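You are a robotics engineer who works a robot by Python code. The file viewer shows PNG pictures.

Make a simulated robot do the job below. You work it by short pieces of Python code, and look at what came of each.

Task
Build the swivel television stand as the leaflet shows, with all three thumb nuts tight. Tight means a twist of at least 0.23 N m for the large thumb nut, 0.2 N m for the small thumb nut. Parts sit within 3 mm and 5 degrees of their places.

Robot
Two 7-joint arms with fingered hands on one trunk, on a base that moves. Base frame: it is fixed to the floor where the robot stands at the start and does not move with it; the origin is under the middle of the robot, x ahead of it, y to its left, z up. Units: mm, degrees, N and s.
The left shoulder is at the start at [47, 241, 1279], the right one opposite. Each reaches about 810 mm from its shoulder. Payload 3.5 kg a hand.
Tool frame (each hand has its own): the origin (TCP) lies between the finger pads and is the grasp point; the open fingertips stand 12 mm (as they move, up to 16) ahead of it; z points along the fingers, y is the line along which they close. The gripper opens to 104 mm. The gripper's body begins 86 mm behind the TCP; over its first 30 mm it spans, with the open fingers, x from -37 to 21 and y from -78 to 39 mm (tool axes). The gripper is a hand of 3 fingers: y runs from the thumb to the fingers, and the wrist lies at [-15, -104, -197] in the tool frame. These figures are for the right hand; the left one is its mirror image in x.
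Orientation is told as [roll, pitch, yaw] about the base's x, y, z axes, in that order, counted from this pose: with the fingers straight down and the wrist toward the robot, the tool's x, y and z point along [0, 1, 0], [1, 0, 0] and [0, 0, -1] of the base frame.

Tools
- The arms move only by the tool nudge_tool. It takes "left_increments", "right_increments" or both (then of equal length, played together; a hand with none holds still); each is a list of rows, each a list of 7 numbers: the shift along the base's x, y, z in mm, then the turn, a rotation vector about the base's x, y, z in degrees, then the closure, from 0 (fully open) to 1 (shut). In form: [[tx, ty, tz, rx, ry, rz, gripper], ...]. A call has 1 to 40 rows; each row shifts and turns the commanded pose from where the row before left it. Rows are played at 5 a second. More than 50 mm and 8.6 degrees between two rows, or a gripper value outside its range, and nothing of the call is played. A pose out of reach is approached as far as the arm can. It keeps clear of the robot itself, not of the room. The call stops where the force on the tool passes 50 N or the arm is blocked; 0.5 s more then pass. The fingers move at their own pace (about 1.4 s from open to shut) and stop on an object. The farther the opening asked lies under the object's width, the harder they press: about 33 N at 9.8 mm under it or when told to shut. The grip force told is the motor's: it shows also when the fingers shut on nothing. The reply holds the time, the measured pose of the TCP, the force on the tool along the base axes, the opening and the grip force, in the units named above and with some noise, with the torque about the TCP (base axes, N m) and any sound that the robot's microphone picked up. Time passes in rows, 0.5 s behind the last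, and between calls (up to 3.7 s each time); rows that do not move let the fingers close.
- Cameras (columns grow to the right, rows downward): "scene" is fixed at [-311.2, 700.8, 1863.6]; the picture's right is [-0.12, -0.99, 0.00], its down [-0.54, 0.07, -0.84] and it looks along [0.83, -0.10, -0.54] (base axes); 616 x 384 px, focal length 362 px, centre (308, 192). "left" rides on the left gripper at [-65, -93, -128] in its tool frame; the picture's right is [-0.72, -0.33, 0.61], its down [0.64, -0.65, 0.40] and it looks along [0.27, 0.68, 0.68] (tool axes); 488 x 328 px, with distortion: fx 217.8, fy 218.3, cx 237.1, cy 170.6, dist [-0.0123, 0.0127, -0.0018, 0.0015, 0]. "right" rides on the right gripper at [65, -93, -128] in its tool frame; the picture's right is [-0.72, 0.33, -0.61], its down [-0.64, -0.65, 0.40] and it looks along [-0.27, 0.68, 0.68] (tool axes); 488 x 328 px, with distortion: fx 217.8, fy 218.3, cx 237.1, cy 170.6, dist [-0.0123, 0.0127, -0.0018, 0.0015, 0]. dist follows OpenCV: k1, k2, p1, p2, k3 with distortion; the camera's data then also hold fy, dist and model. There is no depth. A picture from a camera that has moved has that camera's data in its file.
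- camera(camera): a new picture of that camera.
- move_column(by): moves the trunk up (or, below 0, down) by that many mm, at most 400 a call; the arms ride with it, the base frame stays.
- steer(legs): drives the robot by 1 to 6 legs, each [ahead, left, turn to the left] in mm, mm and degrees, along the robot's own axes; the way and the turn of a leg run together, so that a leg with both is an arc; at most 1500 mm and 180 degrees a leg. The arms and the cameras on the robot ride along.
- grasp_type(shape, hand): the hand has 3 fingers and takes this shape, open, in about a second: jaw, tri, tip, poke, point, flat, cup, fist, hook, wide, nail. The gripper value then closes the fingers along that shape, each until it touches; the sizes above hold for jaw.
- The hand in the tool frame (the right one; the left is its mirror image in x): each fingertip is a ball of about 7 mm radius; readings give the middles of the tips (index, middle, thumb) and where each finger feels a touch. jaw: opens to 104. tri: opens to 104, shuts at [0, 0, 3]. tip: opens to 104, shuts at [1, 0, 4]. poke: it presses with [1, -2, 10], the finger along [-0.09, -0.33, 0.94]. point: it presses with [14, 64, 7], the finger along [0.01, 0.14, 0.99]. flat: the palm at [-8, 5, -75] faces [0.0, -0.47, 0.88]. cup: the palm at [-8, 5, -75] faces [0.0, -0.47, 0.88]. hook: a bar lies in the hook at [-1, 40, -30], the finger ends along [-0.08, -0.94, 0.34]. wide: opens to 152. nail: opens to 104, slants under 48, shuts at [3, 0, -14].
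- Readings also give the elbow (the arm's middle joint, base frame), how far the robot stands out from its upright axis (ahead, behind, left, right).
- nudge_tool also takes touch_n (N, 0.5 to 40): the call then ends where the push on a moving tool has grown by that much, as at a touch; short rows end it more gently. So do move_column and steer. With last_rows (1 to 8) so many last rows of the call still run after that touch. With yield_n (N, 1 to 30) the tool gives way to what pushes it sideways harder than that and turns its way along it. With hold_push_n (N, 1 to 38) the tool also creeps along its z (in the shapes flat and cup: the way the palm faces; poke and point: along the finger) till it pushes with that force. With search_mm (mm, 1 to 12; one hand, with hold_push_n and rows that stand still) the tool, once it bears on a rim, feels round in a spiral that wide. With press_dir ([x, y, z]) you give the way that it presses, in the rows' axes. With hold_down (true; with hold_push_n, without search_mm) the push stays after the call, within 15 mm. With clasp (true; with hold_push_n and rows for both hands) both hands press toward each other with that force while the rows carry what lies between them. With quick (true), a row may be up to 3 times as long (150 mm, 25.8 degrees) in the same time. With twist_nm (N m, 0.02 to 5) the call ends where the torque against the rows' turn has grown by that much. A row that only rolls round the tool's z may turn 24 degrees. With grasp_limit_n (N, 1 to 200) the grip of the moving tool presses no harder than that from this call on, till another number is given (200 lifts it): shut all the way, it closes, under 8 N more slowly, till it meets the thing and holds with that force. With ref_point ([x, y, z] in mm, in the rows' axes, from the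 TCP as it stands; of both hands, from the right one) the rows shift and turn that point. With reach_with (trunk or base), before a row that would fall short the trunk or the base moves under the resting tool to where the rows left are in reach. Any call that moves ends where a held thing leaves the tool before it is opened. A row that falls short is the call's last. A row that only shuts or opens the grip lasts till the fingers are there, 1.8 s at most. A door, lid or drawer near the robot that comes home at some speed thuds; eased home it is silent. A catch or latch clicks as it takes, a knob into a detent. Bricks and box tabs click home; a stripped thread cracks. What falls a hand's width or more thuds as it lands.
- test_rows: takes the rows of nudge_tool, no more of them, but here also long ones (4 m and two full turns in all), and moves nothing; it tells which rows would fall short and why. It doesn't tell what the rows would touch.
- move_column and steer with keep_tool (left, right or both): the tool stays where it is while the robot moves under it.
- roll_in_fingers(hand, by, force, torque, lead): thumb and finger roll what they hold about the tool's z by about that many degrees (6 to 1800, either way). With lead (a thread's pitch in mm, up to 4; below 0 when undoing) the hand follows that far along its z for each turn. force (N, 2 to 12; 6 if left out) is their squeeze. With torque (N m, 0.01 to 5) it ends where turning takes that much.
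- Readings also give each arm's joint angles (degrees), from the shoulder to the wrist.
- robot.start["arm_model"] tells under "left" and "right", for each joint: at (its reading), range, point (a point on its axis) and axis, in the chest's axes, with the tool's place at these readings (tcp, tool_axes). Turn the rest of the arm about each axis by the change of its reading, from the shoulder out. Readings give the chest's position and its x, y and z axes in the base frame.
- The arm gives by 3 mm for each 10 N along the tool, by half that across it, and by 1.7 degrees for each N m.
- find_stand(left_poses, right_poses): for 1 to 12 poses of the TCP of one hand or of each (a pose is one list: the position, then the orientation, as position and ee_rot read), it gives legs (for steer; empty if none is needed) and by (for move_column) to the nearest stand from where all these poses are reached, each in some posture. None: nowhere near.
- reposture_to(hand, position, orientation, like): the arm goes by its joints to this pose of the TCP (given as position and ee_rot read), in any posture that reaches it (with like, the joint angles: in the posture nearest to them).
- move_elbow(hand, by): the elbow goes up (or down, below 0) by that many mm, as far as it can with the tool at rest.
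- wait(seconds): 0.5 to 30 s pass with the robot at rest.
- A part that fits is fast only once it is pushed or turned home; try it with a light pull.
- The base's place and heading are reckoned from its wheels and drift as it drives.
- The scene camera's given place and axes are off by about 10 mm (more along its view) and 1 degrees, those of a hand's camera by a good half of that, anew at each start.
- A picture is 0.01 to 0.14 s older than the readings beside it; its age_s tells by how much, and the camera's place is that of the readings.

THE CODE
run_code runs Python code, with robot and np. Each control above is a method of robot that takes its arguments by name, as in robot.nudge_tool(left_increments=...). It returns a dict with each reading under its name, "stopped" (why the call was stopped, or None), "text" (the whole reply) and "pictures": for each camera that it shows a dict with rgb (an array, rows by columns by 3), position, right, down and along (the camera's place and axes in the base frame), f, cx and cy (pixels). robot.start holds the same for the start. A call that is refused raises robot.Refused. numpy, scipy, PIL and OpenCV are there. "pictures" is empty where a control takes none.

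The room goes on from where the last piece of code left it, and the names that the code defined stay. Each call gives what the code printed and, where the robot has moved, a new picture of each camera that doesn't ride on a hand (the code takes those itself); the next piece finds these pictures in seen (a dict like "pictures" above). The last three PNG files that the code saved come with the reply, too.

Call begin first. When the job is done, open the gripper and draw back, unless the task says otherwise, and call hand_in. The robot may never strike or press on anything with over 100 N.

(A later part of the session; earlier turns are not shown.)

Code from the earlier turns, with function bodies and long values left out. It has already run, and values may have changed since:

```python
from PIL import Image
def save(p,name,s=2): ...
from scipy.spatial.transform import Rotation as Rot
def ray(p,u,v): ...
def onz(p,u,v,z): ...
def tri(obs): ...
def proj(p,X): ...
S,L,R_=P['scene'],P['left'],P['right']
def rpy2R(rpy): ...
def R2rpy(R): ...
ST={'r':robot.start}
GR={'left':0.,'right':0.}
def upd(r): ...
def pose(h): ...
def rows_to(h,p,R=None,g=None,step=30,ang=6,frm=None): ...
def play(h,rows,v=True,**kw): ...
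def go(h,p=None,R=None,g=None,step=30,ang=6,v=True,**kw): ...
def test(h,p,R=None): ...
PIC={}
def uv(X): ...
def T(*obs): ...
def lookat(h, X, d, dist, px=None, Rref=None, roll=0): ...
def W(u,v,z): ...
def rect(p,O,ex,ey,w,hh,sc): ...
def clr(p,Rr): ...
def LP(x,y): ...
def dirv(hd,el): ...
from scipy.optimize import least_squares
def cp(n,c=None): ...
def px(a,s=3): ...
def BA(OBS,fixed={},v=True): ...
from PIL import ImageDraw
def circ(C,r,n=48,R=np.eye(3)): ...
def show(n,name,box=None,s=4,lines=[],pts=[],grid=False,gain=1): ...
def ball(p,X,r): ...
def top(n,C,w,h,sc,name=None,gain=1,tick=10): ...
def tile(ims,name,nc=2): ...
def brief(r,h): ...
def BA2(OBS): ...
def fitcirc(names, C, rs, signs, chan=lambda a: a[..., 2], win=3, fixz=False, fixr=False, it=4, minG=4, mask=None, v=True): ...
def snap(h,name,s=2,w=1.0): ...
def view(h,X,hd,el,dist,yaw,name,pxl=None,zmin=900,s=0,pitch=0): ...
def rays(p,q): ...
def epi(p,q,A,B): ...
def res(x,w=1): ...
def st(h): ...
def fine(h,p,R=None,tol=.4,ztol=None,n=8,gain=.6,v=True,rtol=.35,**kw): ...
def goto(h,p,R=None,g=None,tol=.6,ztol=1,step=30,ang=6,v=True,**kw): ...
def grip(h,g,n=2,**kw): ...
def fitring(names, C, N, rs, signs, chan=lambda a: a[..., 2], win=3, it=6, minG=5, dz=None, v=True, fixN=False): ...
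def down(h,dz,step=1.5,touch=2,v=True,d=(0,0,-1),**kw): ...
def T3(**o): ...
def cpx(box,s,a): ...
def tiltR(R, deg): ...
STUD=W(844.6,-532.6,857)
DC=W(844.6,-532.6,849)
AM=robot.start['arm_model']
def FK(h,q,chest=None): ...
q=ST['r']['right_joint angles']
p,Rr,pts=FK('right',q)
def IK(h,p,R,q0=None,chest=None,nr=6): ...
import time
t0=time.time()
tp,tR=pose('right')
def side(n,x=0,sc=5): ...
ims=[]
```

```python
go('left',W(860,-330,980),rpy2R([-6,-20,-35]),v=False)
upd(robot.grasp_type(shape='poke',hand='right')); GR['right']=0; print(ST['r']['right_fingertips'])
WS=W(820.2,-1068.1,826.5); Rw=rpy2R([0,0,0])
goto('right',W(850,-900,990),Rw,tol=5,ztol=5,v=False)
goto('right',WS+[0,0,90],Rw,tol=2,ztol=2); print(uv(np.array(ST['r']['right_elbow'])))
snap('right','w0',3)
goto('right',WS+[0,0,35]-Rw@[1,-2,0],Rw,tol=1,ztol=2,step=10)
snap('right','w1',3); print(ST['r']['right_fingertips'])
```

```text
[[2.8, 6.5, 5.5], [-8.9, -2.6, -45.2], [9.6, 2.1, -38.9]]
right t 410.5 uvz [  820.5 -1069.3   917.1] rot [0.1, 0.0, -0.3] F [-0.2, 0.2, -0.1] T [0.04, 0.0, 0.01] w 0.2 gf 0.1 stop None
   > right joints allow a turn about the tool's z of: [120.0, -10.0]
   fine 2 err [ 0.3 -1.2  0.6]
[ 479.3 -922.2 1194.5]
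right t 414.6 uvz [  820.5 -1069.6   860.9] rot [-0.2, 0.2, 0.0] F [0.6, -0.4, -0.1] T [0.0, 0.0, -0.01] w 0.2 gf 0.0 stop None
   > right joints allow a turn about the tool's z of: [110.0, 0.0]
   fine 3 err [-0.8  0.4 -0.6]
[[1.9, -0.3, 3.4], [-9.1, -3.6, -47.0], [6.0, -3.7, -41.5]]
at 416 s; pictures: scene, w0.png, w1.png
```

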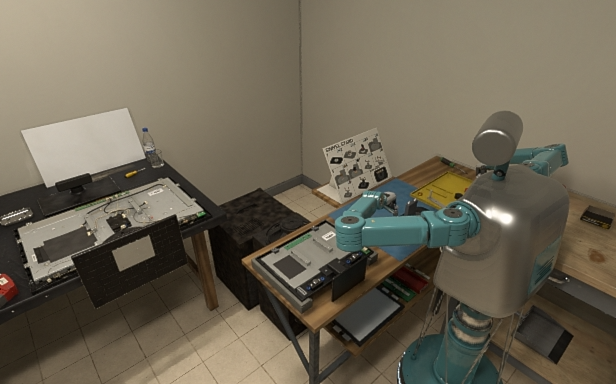

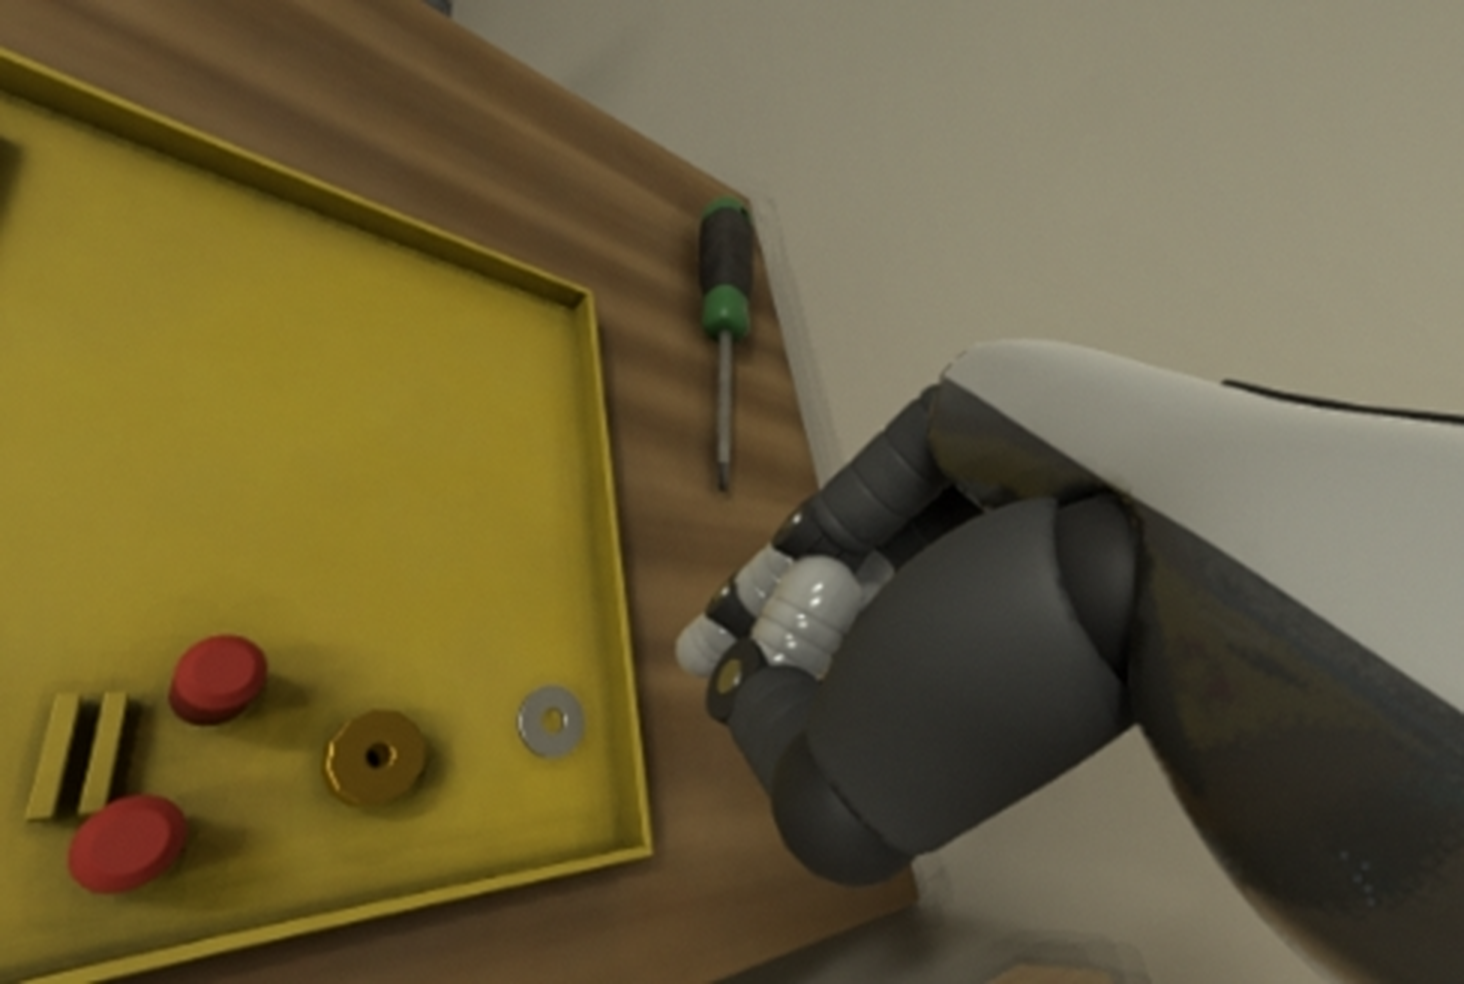

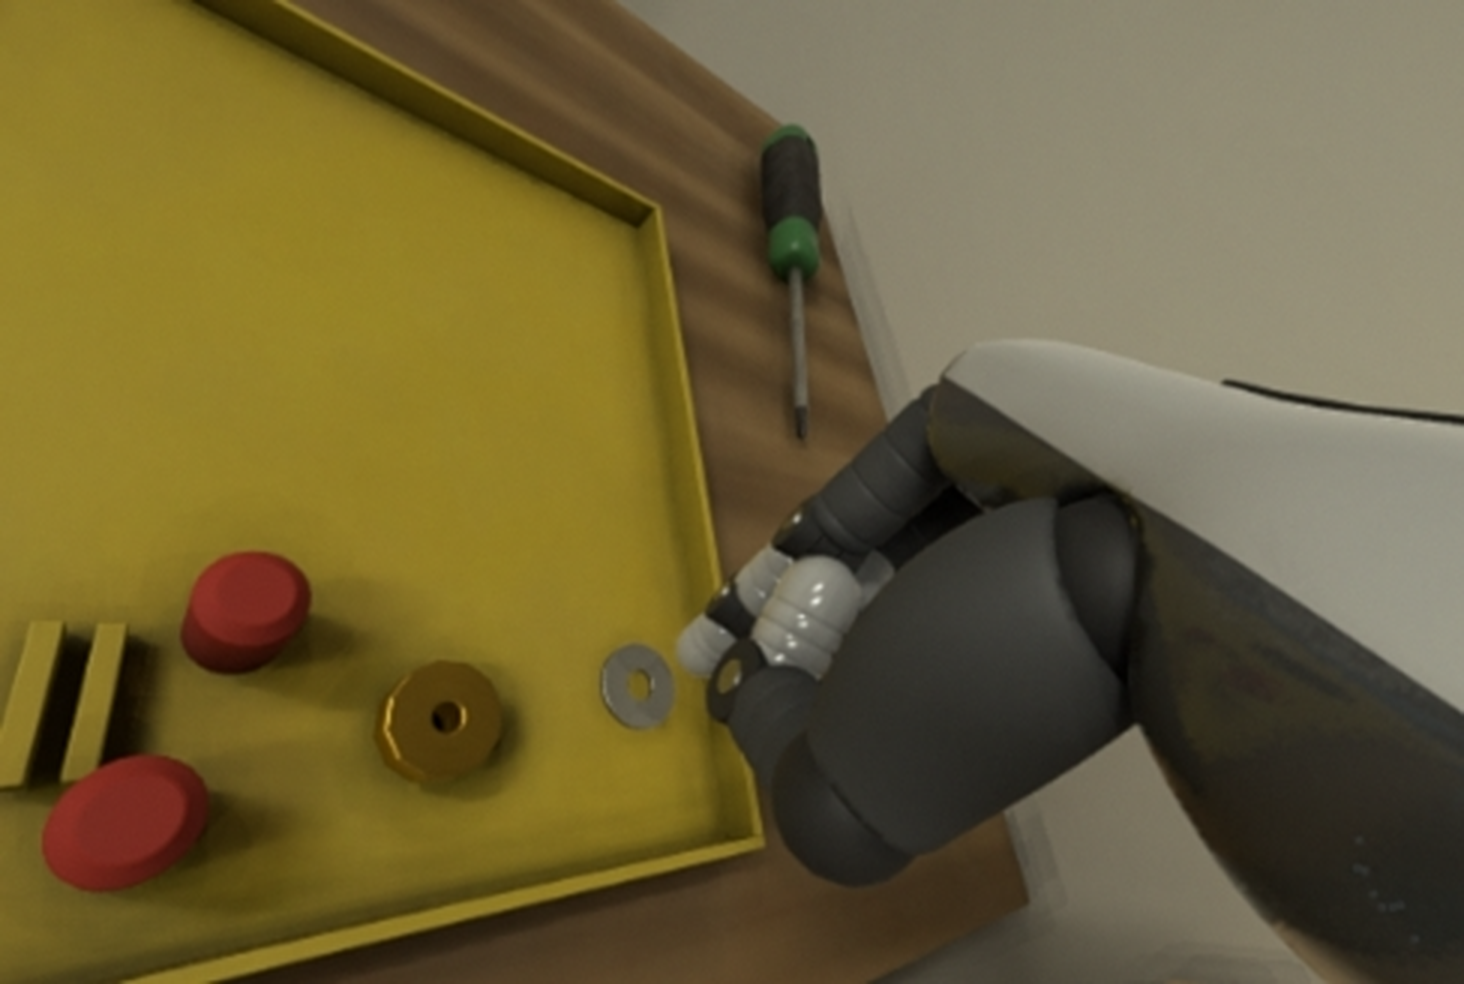

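```python
X=onz(cp('w1'),*px((640,685)),826.5); print(uv(X),uv(onz(cp('w0'),*px((552,721)),826.5)), uv(T3(w1=(640,685),w0=(552,721))[0]))
print('nutB',uv(onz(cp('w1'),*px((448,716)),837)))
Pw=X-Rw@[1.9,-0.3,0]
goto('right',Pw+[0,0,16],Rw,tol=.8,ztol=1.5,step=6,v=False)
r=down('right',12,step=1,touch=2)
r=play('right',[[0,0,0,0,0,0,0]]*4,hold_push_n=2.5,press_dir=[0,0,-1])
snap('right','w2',3)
```

```text
[  819.9 -1068.7   826.5] [  820.1 -1068.7   826.5] [  820.  -1068.9   826.2]
nutB [  812.5 -1011.4   837. ]
right t 424.1 uvz [  819.6 -1070.5   835.4] rot [0.0, -0.2, -0.1] F [0.1, -0.2, 0.9] T [-0.01, 0.02, -0.02] w 0.2 gf 0.1 stop stopped in row 11 (right hand): the force on the tool changed by as much as was asked; the commanded pose now lies on the row's line, as far along as the tool got
   > right_touch: [[-2.2, 3.4, 9.4], -, -]
   > right joints allow a turn about the tool's z of: [110.0, 0.0]
   > stopped in row 11 (right hand): the force on the tool changed by as much as was asked; the commanded pose now lies on the row's line, as far along as the tool got
right t 425.1 uvz [  818.7 -1069.4   834.8] rot [0.0, -0.3, -0.2] F [0.9, 1.0, 2.2] T [0.02, 0.0, 0.0] w 0.2 gf 0.1 stop None
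   > left_mean force: [0.02, -0.25, -0.2]
   > right_mean force: [-0.03, -0.57, 2.5]
   > right_touch: [[-1.9, 2.6, 9.8], -, -]
   > right joints allow a turn about the tool's z of: [110.0, 0.0]
at 426 s; pictures: scene, w2.png
```

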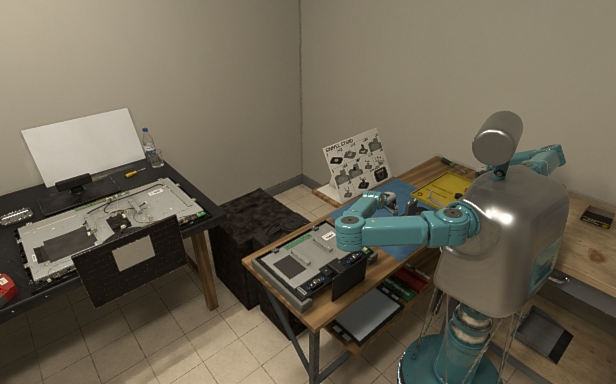

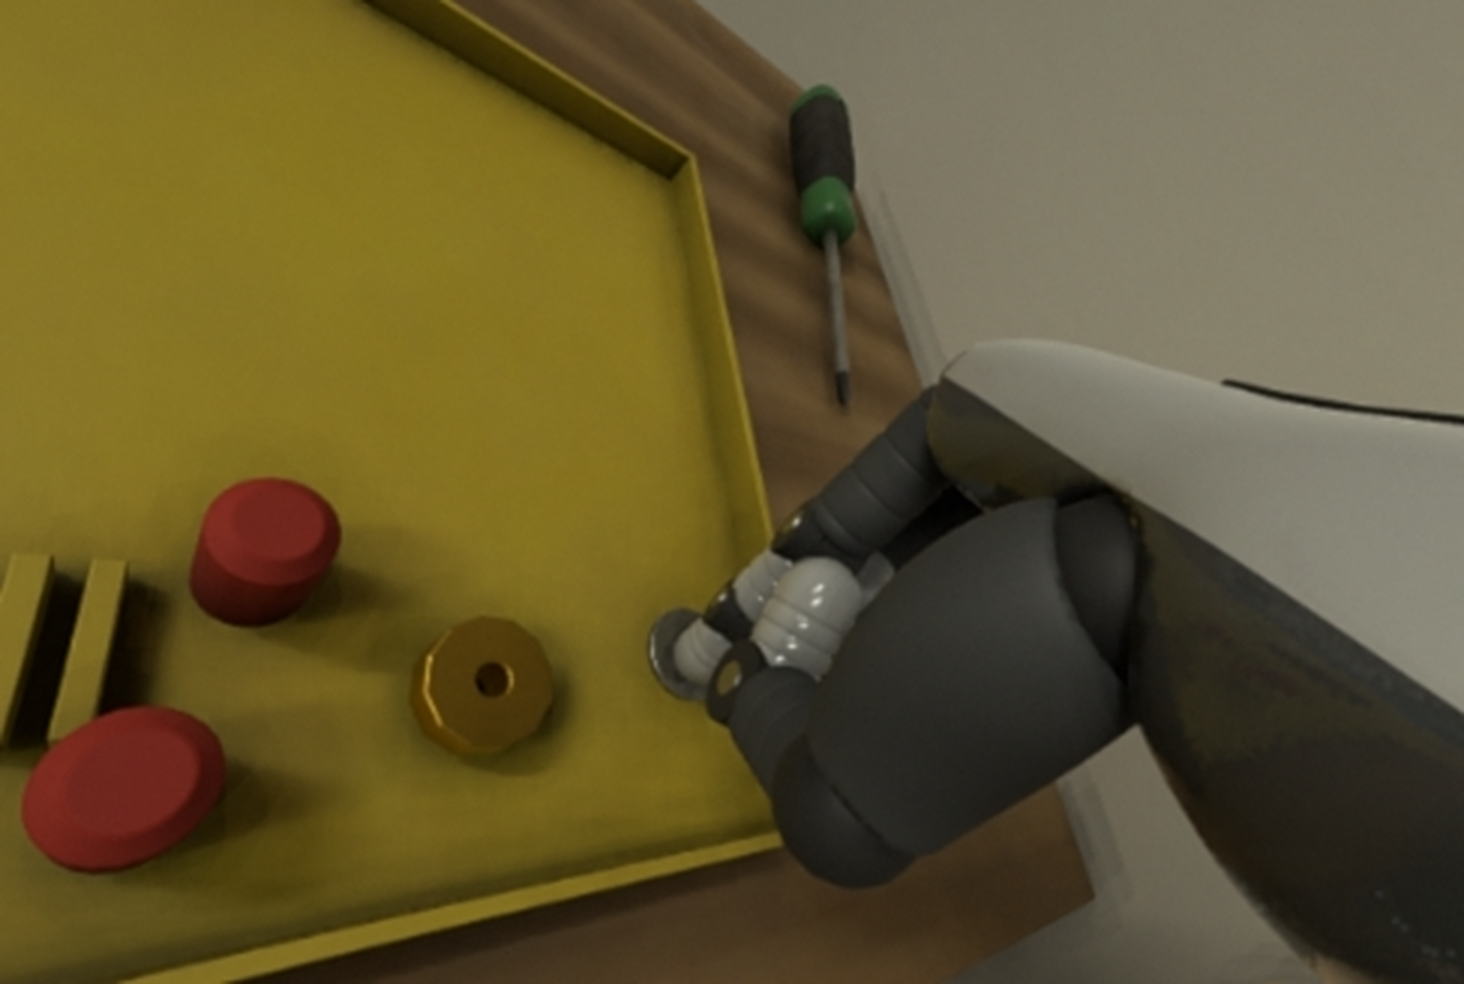

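```python
d=W(88,55,0); n=22
r=play('right',[[*map(float,d/n),0,0,0,0]]*n,hold_push_n=2.5,press_dir=[0,0,-1])
go('right',pose('right')[0]+[0,0,8],step=2,v=False)
go('right',pose('right')[0]+[0,0,45],step=15,v=False)
upd(robot.grasp_type(shape='nail',hand='right')); GR['right']=0
Rw=rpy2R([0,0,20]); goto('right',W(908,-1014,865),Rw,g=.67,tol=1.5,ztol=2)
snap('right','w3',3); print(ST['r']['right_fingertips'])
```

```text
right t 431.0 uvz [  905.2 -1015.8   833.8] rot [0.1, -0.2, -0.1] F [-1.6, 0.0, 3.4] T [0.03, 0.05, -0.01] w 0.2 gf 0.0 stop None
   > right_touch: [[4.2, 0.7, 10.7], -, -]
   > right joints allow a turn about the tool's z of: [90.0, -10.0]
right t 435.6 uvz [  907.8 -1014.5   863.8] rot [-0.1, -0.1, 20.1] F [-0.9, 0.1, -0.3] T [0.06, -0.02, 0.03] w 40.0 gf 8.4 stop None
   > right joints allow a turn about the tool's z of: [0.0, 0.0]
   fine 0 err [-0.2 -0.5 -1.2]
[[1.6, 23.5, -14.3], [-9.1, -3.6, -47.0], [2.1, -25.0, -15.4]]
at 437 s; pictures: scene, w3.png
```

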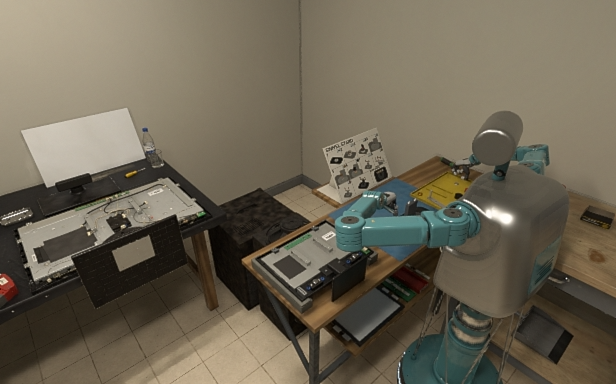

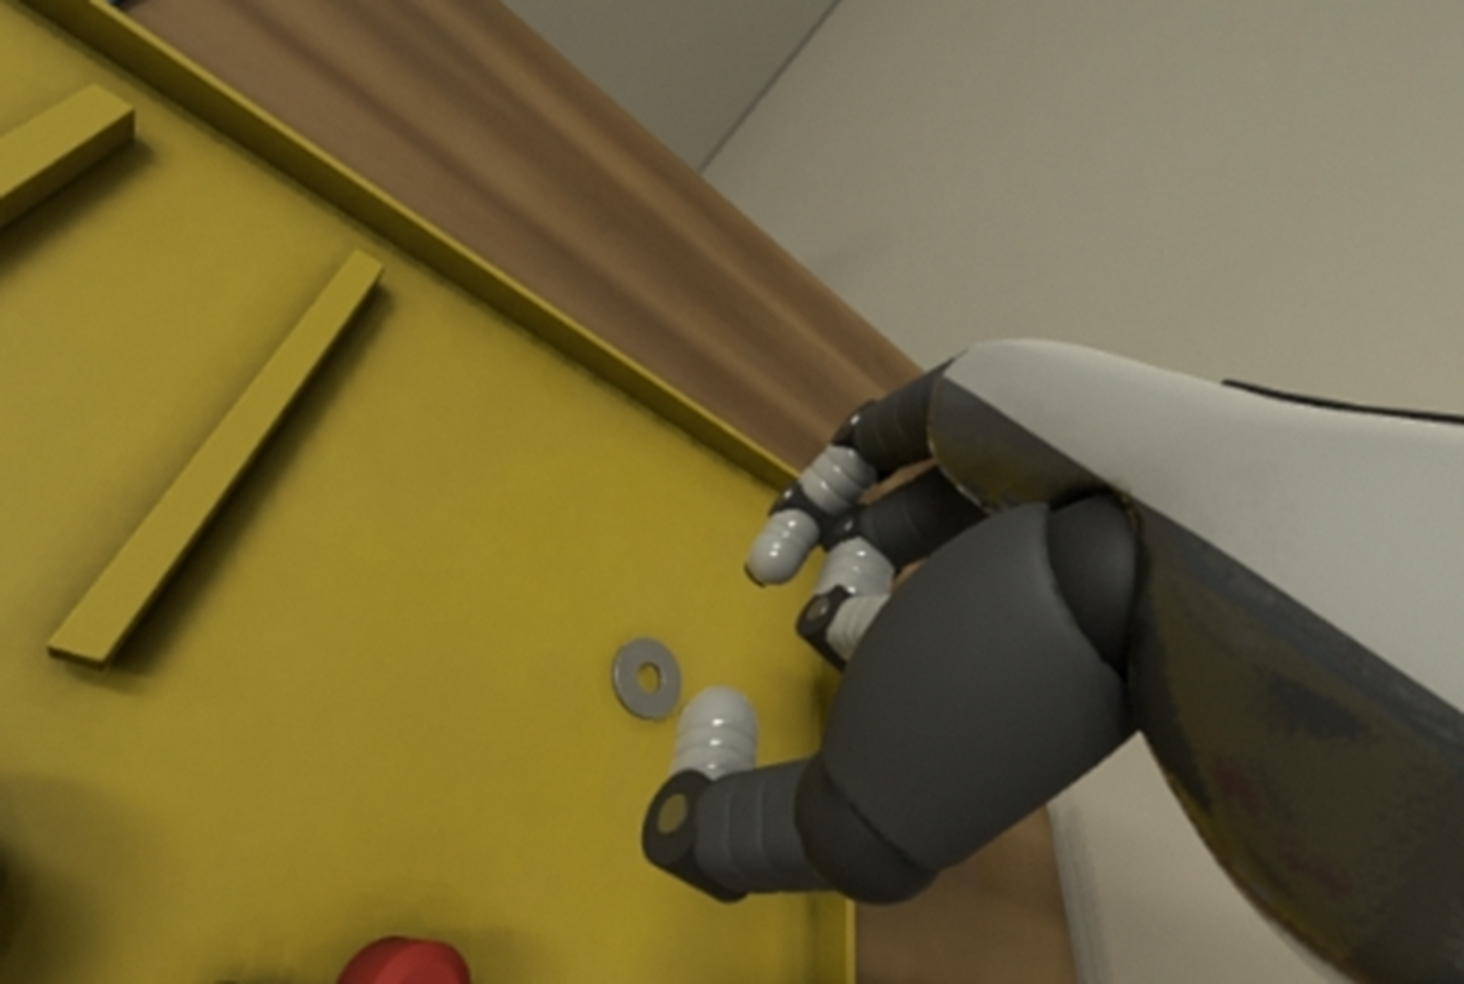

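```python
X=onz(cp('w3'),*px((649,678)),826.3); print(uv(X))
Pw=X-Rw@[2.2,-.5,0]; Pw[2]=824.5+4-5.5
goto('right',Pw+[0,0,6],Rw,tol=.8,ztol=1.5,step=8,v=False)
fine('right',Pw,Rw,tol=.6,ztol=1.2)
snap('right','w4',0)
r=play('right',[[0,0,0,0,0,0,.67]]*8,hold_push_n=3); print(r['right_fingertips'])
snap('right','w5',0,0)
tile([show(n,None,(190,160,300,270),6) for n in ('w4','w5')],'a')
```

```text
[  912.9 -1019.3   826.3]
right t 439.9 uvz [  912.5 -1021.4   822.7] rot [-0.1, -0.1, 20.1] F [-0.2, -0.4, -0.4] T [0.01, 0.03, 0.01] w 33.9 gf 0.0 stop None
   > right joints allow a turn about the tool's z of: [0.0, 0.0]
   fine 2 err [-0.4  0.2 -0.3]
right t 443.0 uvz [  913.3 -1020.4   815.8] rot [0.0, -0.2, 20.2] F [-0.5, 1.3, 3.7] T [0.03, -0.04, 0.05] w 34.2 gf 0.0 stop None
   > left_mean force: [-0.1, 0.1, 0.05]
   > right_mean force: [-0.17, -0.18, 1.15]
   > right_touch: [[5.4, 19.7, -7.5], -, [1.9, -24.8, -6.8]]
   > right joints allow a turn about the tool's z of: [0.0, 0.0]
[[1.6, 23.5, -14.3], [-9.1, -3.6, -47.0], [2.1, -25.0, -15.4]]
at 443 s; pictures: scene, a.png
```

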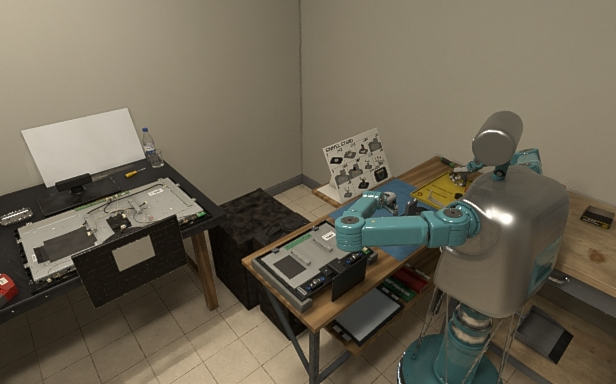

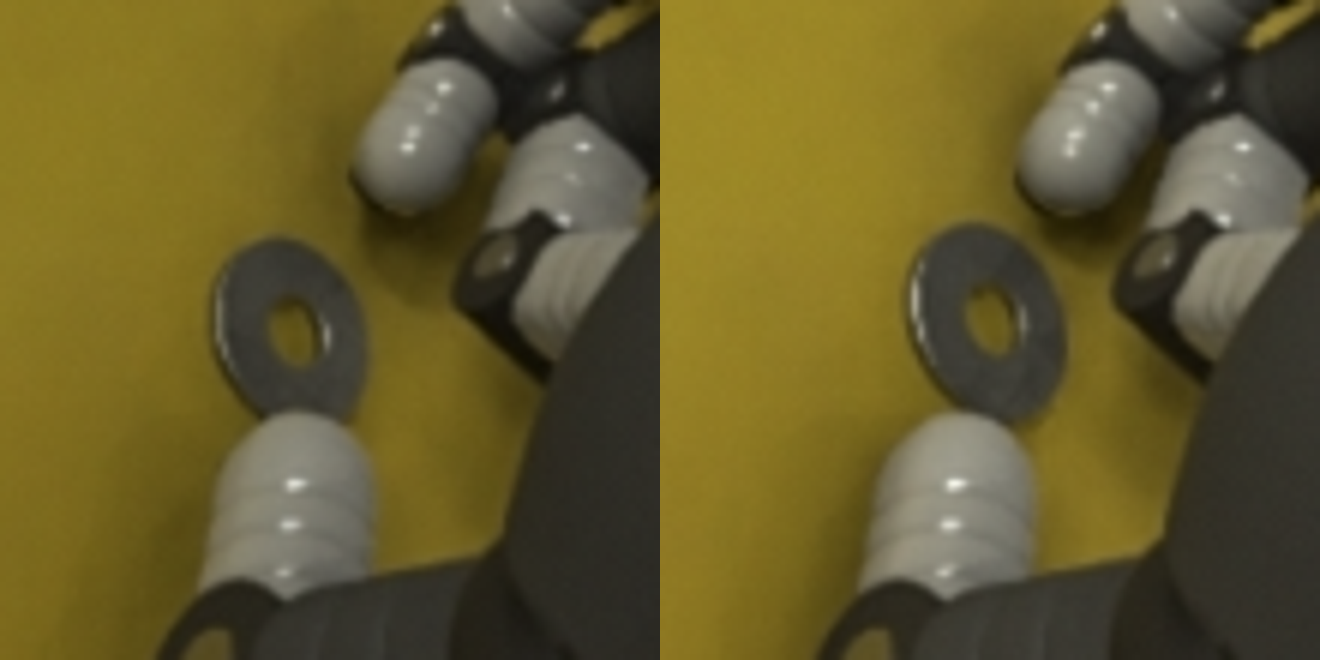

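```python
tp,tR=pose('right'); X=onz(cp('w5'),*cpx((190,160),6,(333,320)),824.8); print(tR.T@(X-tp))
r=play('right',[[0,0,0,0,0,0,1]]*6,hold_push_n=3,grasp_limit_n=5); print(r['right_fingertips'])
snap('right','w6',0,0)
r=play('right',[[0,0,8,0,0,0,1]]*2)
snap('right','w7',0); brief(ST['r'],'right'); print(ST['r']['right_fingertips'])
tile([show(n,None,(190,160,300,270),6) for n in ('w6','w7')],'a')
```

```text
[-0.2 -1.6 -9. ]
right t 444.7 uvz [  913.3 -1021.5   816.4] rot [0.0, -0.2, 20.0] F [0.4, -0.1, 3.2] T [0.05, -0.01, -0.04] w 17.1 gf 5.2 stop None
   > left_mean force: [0.0, -0.24, -0.17]
   > right_mean force: [0.04, 0.29, 3.47]
   > right_touch: [[1.5, 10.5, -7.9], -, [1.6, -12.4, -7.1]]
   > right joints allow a turn about the tool's z of: [0.0, 0.0]
[[3.2, 15.5, -14.1], [-7.9, -4.4, -52.7], [3.3, -18.0, -14.9]]
right t 445.6 uvz [  912.8 -1022.6   831.2] rot [-0.1, -0.1, 20.0] F [-0.4, -0.3, -0.5] T [0.01, -0.02, -0.02] w 16.7 gf 5.6 stop None
   > right_touch: [[0.7, 10.1, -8.0], -, [1.1, -11.6, -7.3]]
   > right joints allow a turn about the tool's z of: [0.0, 0.0]
right t 446.6 uvz [  912.7 -1022.6   831.5] rot [-0.1, -0.1, 20.0] F [0.1, -0.9, -0.5] T [0.0, 0.01, -0.03] w 16.7 gf 5.3 stop None
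   > left_mean force: [0.16, 0.07, -0.21]
   > right_mean force: [0.01, 0.15, -0.07]
   > right_touch: [[-0.3, 9.6, -7.6], -, [0.1, -11.7, -6.8]]
[[2.9, 15.1, -13.5], [-9.0, -3.1, -57.6], [2.7, -16.4, -15.8]]
at 447 s; pictures: scene, a.png
```

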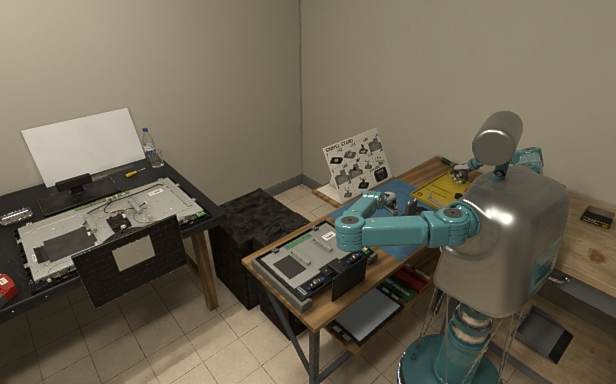

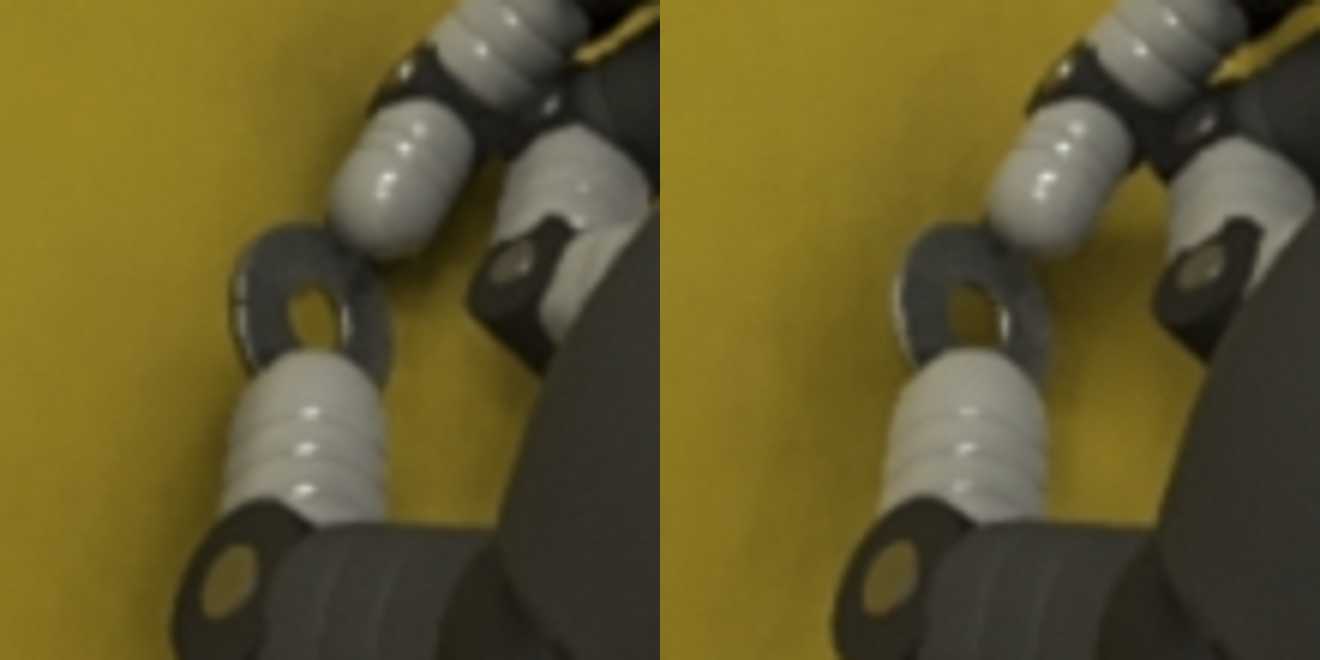

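```python
r=go('right',pose('right')[0]+[0,0,75],step=8,v=False); print(r['stopped'])
Rs=rpy2R([0,0,121.5])
if not r['stopped']:
    r=go('right',W(815,-640,905),Rs,step=12,ang=3); print(r['right_joint angles'],uv(np.array(r['right_elbow'])))
if not r['stopped']:
    r=go('right',W(825,-545,885),Rs,step=8,ang=3); print(r['right_joint angles'],uv(np.array(r['right_elbow'])))
snap('right','w8',3); snap('left','q0',3,0)
```

```text
None
right t 456.2 uvz [ 813.8 -641.9  905.8] rot [0.0, 0.1, 121.6] F [-0.6, 1.1, 0.5] T [0.0, 0.02, -0.01] w 16.7 gf 5.2 stop None
   > right_touch: [[-0.3, 10.4, -8.3], -, [-0.3, -12.2, -7.2]]
   > right joints allow a turn about the tool's z of: [170.0, -160.0]
[78.3, 70.8, -86.0, 113.7, 109.8, -56.4, -58.5] [ 595.8 -902.  1158. ]
right t 459.3 uvz [ 825.  -543.5  884.1] rot [-0.2, -0.3, 121.5] F [-0.1, 0.3, -0.3] T [-0.01, 0.0, -0.02] w 16.7 gf 5.4 stop None
   > right_touch: [[0.2, 9.6, -8.6], -, [0.0, -11.7, -7.0]]
   > right joints allow a turn about the tool's z of: [160.0, -170.0]
[78.6, 56.3, -89.7, 115.2, 96.6, -49.3, -39.8] [ 659.3 -862.4 1133.8]
at 460 s; pictures: scene, w8.png, q0.png
```

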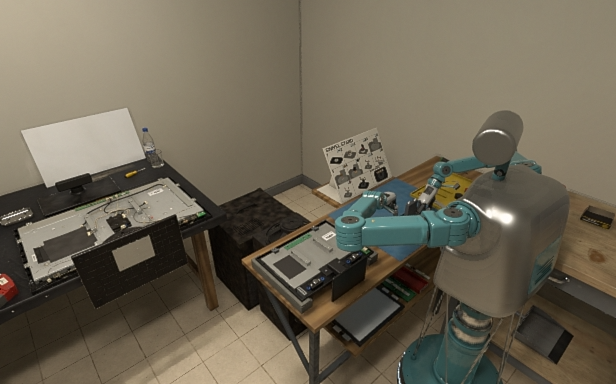

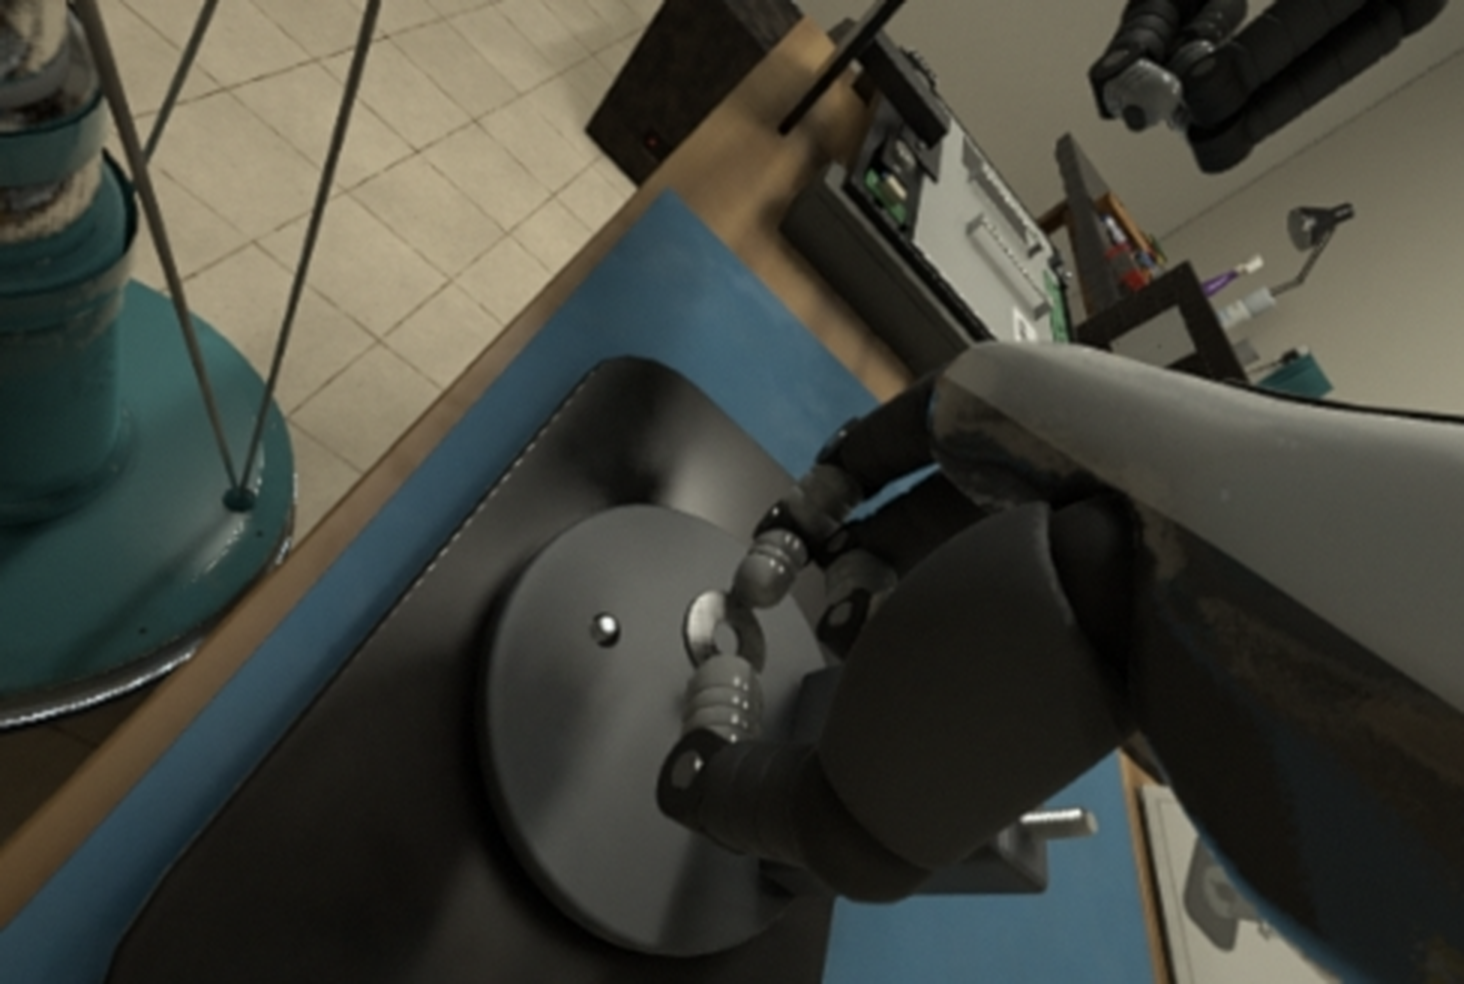

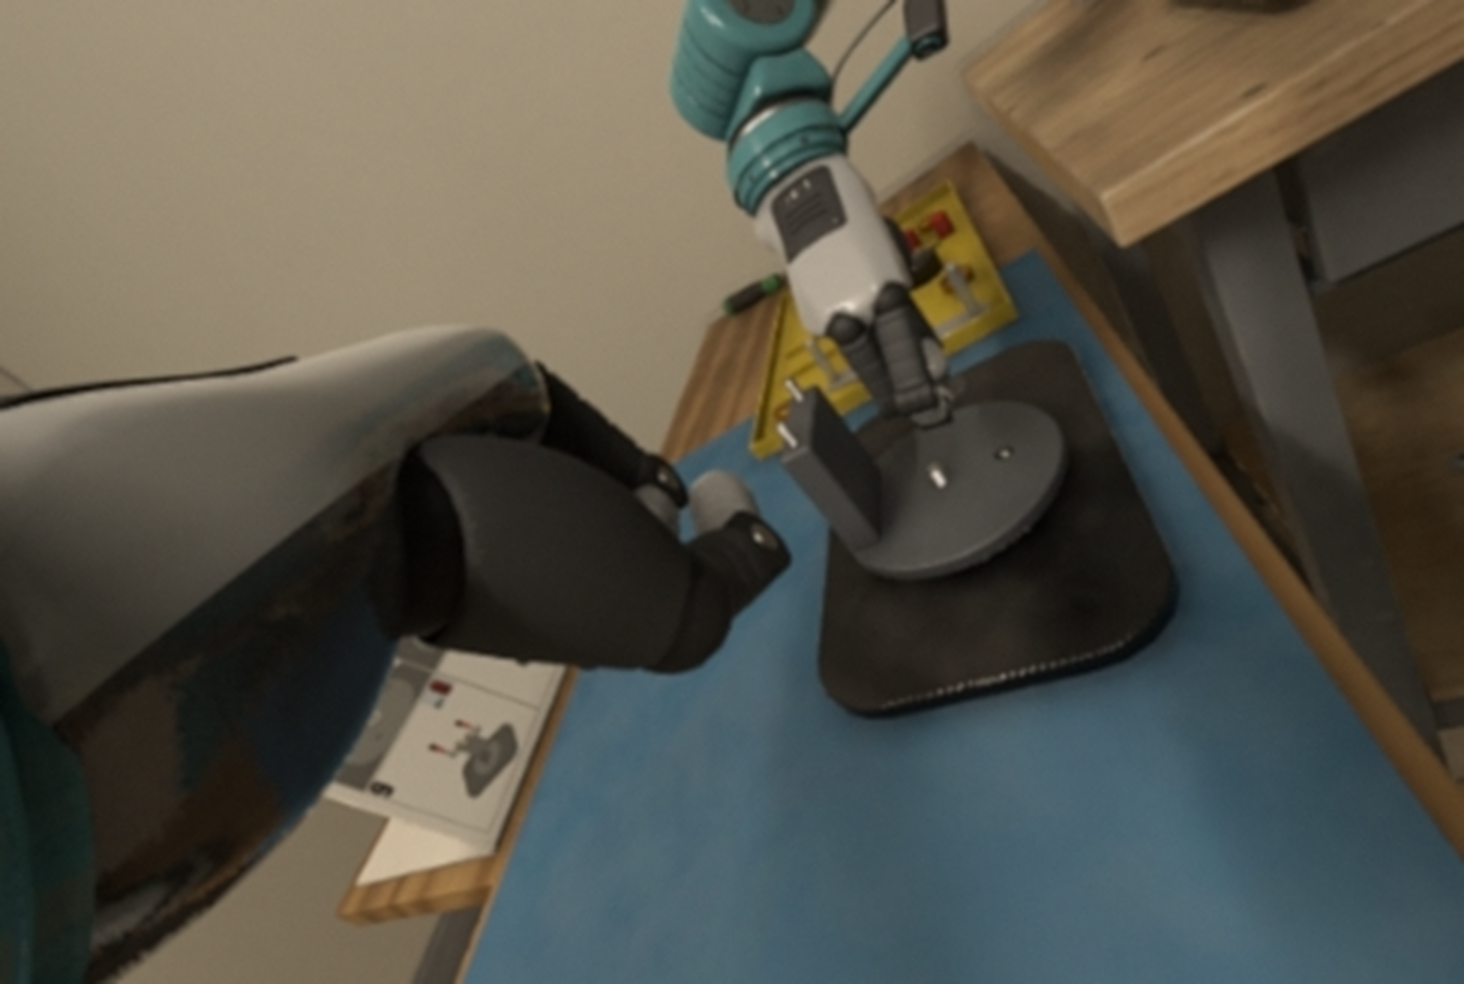

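```python
def obs(n,box,s,a): return (cp(n),*cpx(box,s,a))
B=(190,160)
X,e=tri([(cp('w3'),*px((649,678))),obs('w4',B,6,(294,331)),obs('w5',B,6,(333,320))]); print('washer on floor',uv(X),e)
for zt in (-8.5,-9.5):
    tp,tR=PIC['w8']['tcp']; H=onz(cp('w8'),*px((724,637)),tp[2]-zt); print(tR.T@(H-tp))
goto('right',W(846,-545,885),Rs,step=6,tol=1.5,ztol=2,v=False); snap('right','x0',0)
goto('right',W(846,-590,880),Rs,step=8,tol=1.5,ztol=2,v=False); snap('right','x1',0)
goto('right',W(850,-533,862),Rs,step=6,tol=1.5,ztol=2); snap('right','x2',0)
B=(150,140,290,280)
tile([show(n,None,B,5,gain=1.3,pts=[STUD]) for n in ('x0','x1','x2')],'a')
```

```text
washer on floor [  915.2 -1023.    820.5] [0.5 0.5 1. ]
[ 2.7  1.8 -8.5]
[ 3.2  1.  -9.5]
right t 468.4 uvz [ 849.8 -532.8  861.4] rot [0.1, 0.2, 121.5] F [-0.5, 0.4, -0.1] T [0.0, -0.04, 0.0] w 15.8 gf 4.8 stop None
   > right_touch: [[0.2, 9.5, -6.7], -, [3.2, -12.9, -7.3]]
   > right joints allow a turn about the tool's z of: [170.0, -160.0]
   fine 1 err [-0.2  0.2 -0.6]
at 469 s; pictures: scene, a.png
```

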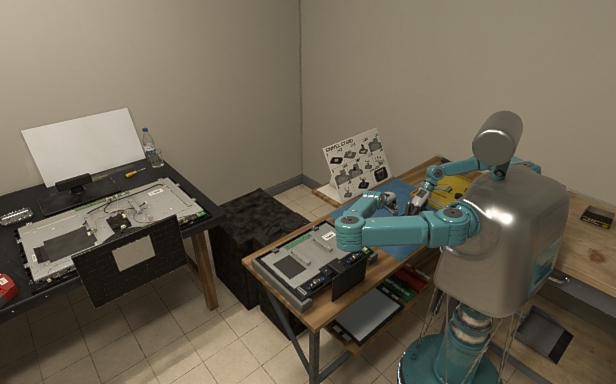

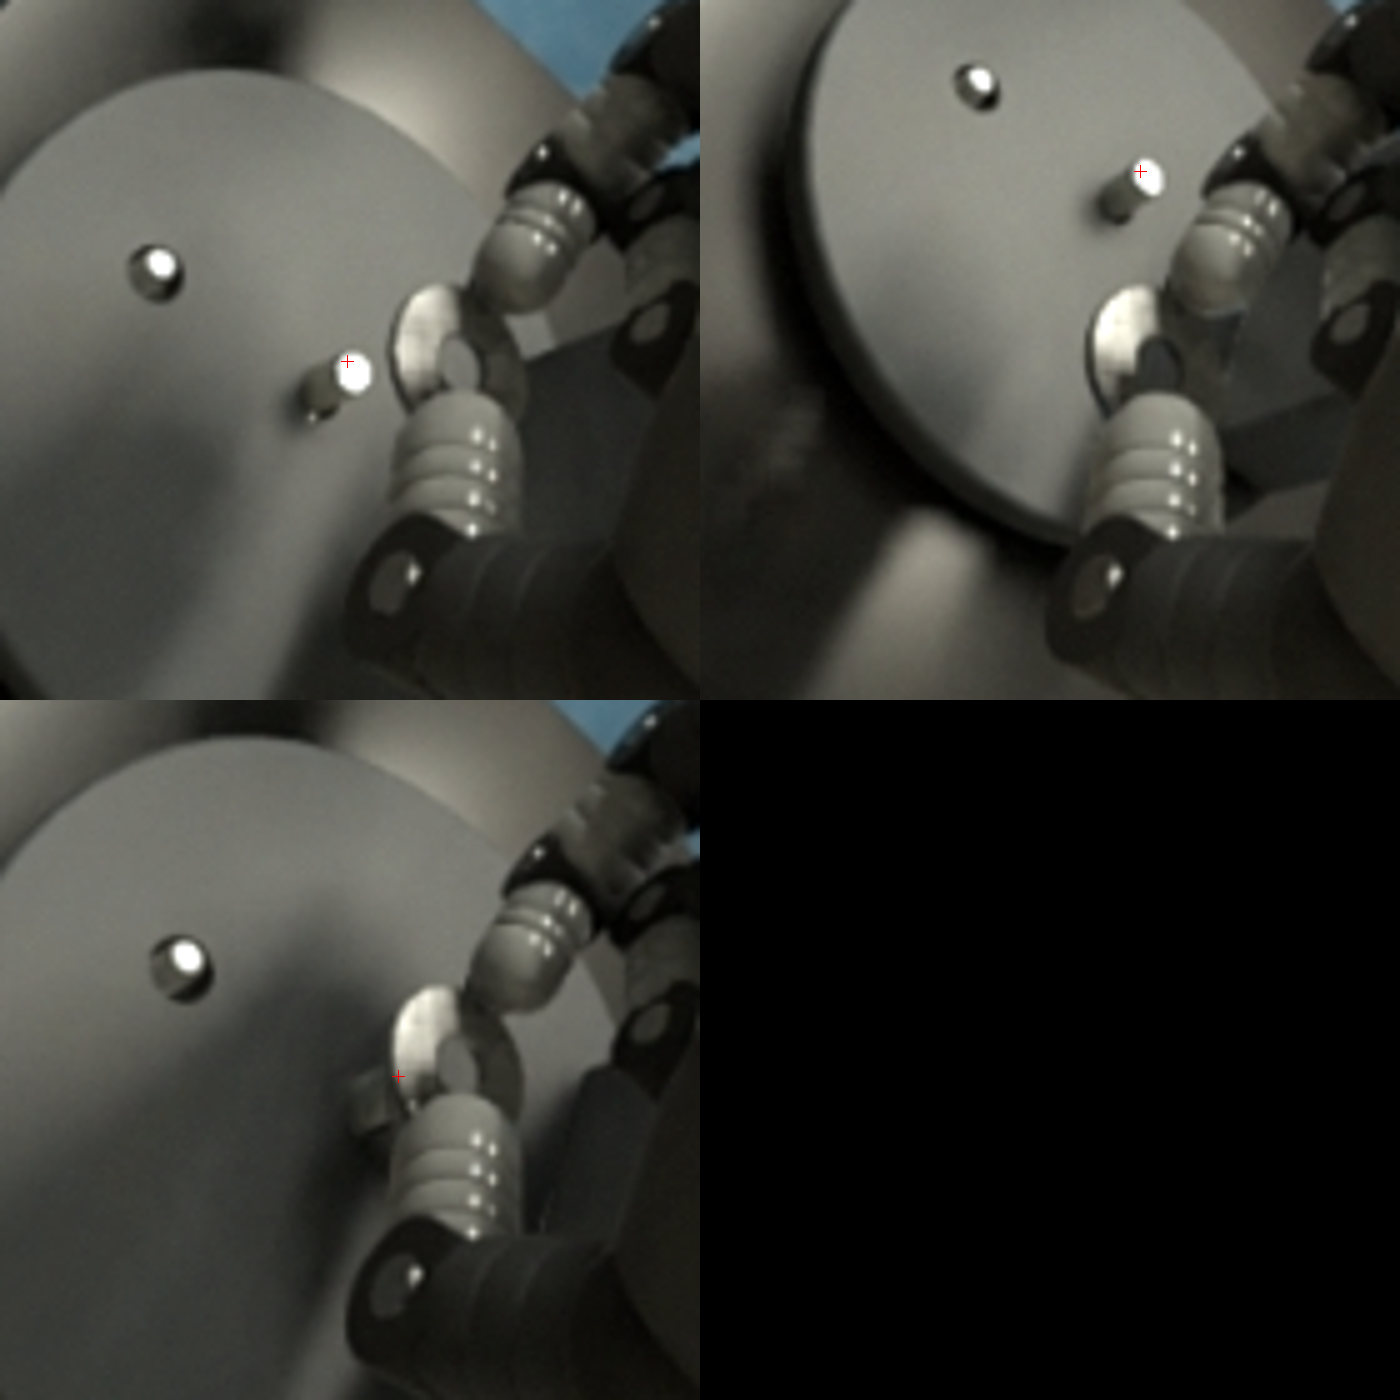

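```python
B=(150,140)
X,e=tri([obs('x0',B,5,(354,372)),obs('x1',B,5,(448,177))]); print('stud',uv(X),e)
X2,e=tri([obs('x0',B,5,(159,264)),obs('x1',B,5,(281,80)),obs('x2',B,5,(186,257))]); print('pin',uv(X2),e)
for z in (857,858,859,860): print(z,uv(onz(*obs('x0',B,5,(354,372)),z)),uv(onz(*obs('x1',B,5,(448,177)),z)))
tp,tR=pose('right')
for zt in (-8.5,-9.5,-10.5,-11.5):
    H=onz(*obs('x2',B,5,(457,365)),tp[2]-zt); print(zt,tR.T@(H-tp),uv(H))
tile([show('x2',None,(215,185,275,245),12,gain=1.5,lines=[circ(onz(*obs('x2',B,5,(457,365)),tp[2]-zt),r) for r in (12,4.3)]) for zt in (-9,-12)],'a')
for n in ('k0','k1'): fitcirc([n],W(845,-534,849),[64],[-1],chan=lambda a:a.mean(2),fixr=True)
```

```text
stud [ 845.1 -535.7  860.2] [0. 0.]
pin [ 809.5 -531.8  848.2] [0.7 0.3 0.7]
857 [ 846.7 -533.7  857. ] [ 846.7 -532.7  857. ]
858 [ 846.2 -534.3  858. ] [ 846.2 -533.6  858. ]
859 [ 845.7 -535.   859. ] [ 845.7 -534.6  859. ]
860 [ 845.2 -535.6  860. ] [ 845.2 -535.6  860. ]
-8.5 [ 3.8 -1.7 -8.5] [ 845.9 -534.1  870.2]
-9.5 [ 4.4 -2.4 -9.5] [ 845.2 -534.8  871.2]
-10.5 [  5.   -3.2 -10.5] [ 844.6 -535.5  872.2]
-11.5 [  5.6  -4.  -11.5] [ 844.  -536.2  873.2]
circle [ 846.1 -534.6  850.7] r [64.] n 58 med 0.1
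circle [ 845.2 -535.6  849.2] r [64.] n 41 med 0.29
at 469 s; pictures: a.png
```

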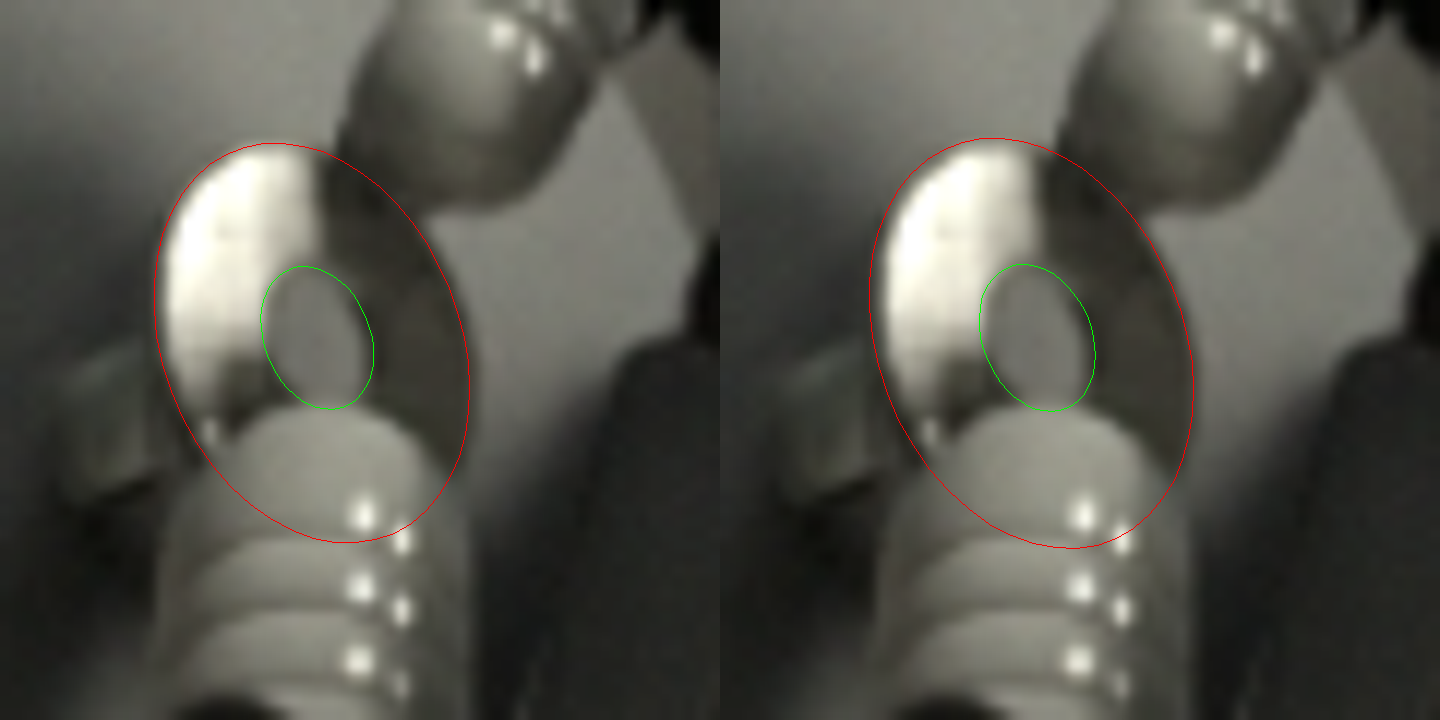

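```python
for n in ['r2','t0','c0','c3','c7','p4','w3','w5','w7','w8','x0','x1','x2']:
    p=PIC[n]; tp,tR=p['tcp']; print(n,np.round(tR.T@(p['position']-tp),2).tolist(),np.round(tR.T@p['along']*1000,1),np.round(tR.T@p['right']*1000,1))
```

```text
r2 [64.94, -94.44, -129.44] [-267.7  685.8  676.9] [-718.6  325.9 -614.4]
t0 [66.42, -91.41, -129.83] [-267.7  683.7  679. ] [-718.6  327.8 -613.4]
c0 [65.45, -91.92, -127.83] [-266.4  684.9  678.2] [-720.3  326.  -612.2]
c3 [64.95, -93.09, -128.64] [-269.1  683.8  678.2] [-720.3  324.6 -613.1]
c7 [65.41, -91.9, -130.18] [-267.8  686.6  675.9] [-719.4  324.2 -614.3]
p4 [65.92, -92.73, -129.09] [-268.1  682.3  680.2] [-718.9  328.2 -612.8]
w3 [65.57, -91.12, -129.87] [-268.9  683.2  679. ] [-721.3  324.3 -612.1]
w5 [64.35, -93.93, -129.33] [-270.7  684.2  677.2] [-719.8  323.3 -614.3]
w7 [65.12, -93.05, -127.48] [-268.1  685.2  677.3] [-718.8  325.9 -614.2]
w8 [65.17, -91.48, -131.82] [-268.   685.2  677.2] [-718.6  325.9 -614.2]
x0 [64.62, -92.09, -129.04] [-268.8  684.7  677.4] [-719.3  325.  -614. ]
x1 [65.43, -93.23, -128.14] [-268.9  683.7  678.4] [-719.9  325.3 -613.3]
x2 [64.98, -92.35, -128.87] [-268.8  685.5  676.6] [-719.2  324.5 -614.4]
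at 469 s; pictures: none, as the robot has not moved
```

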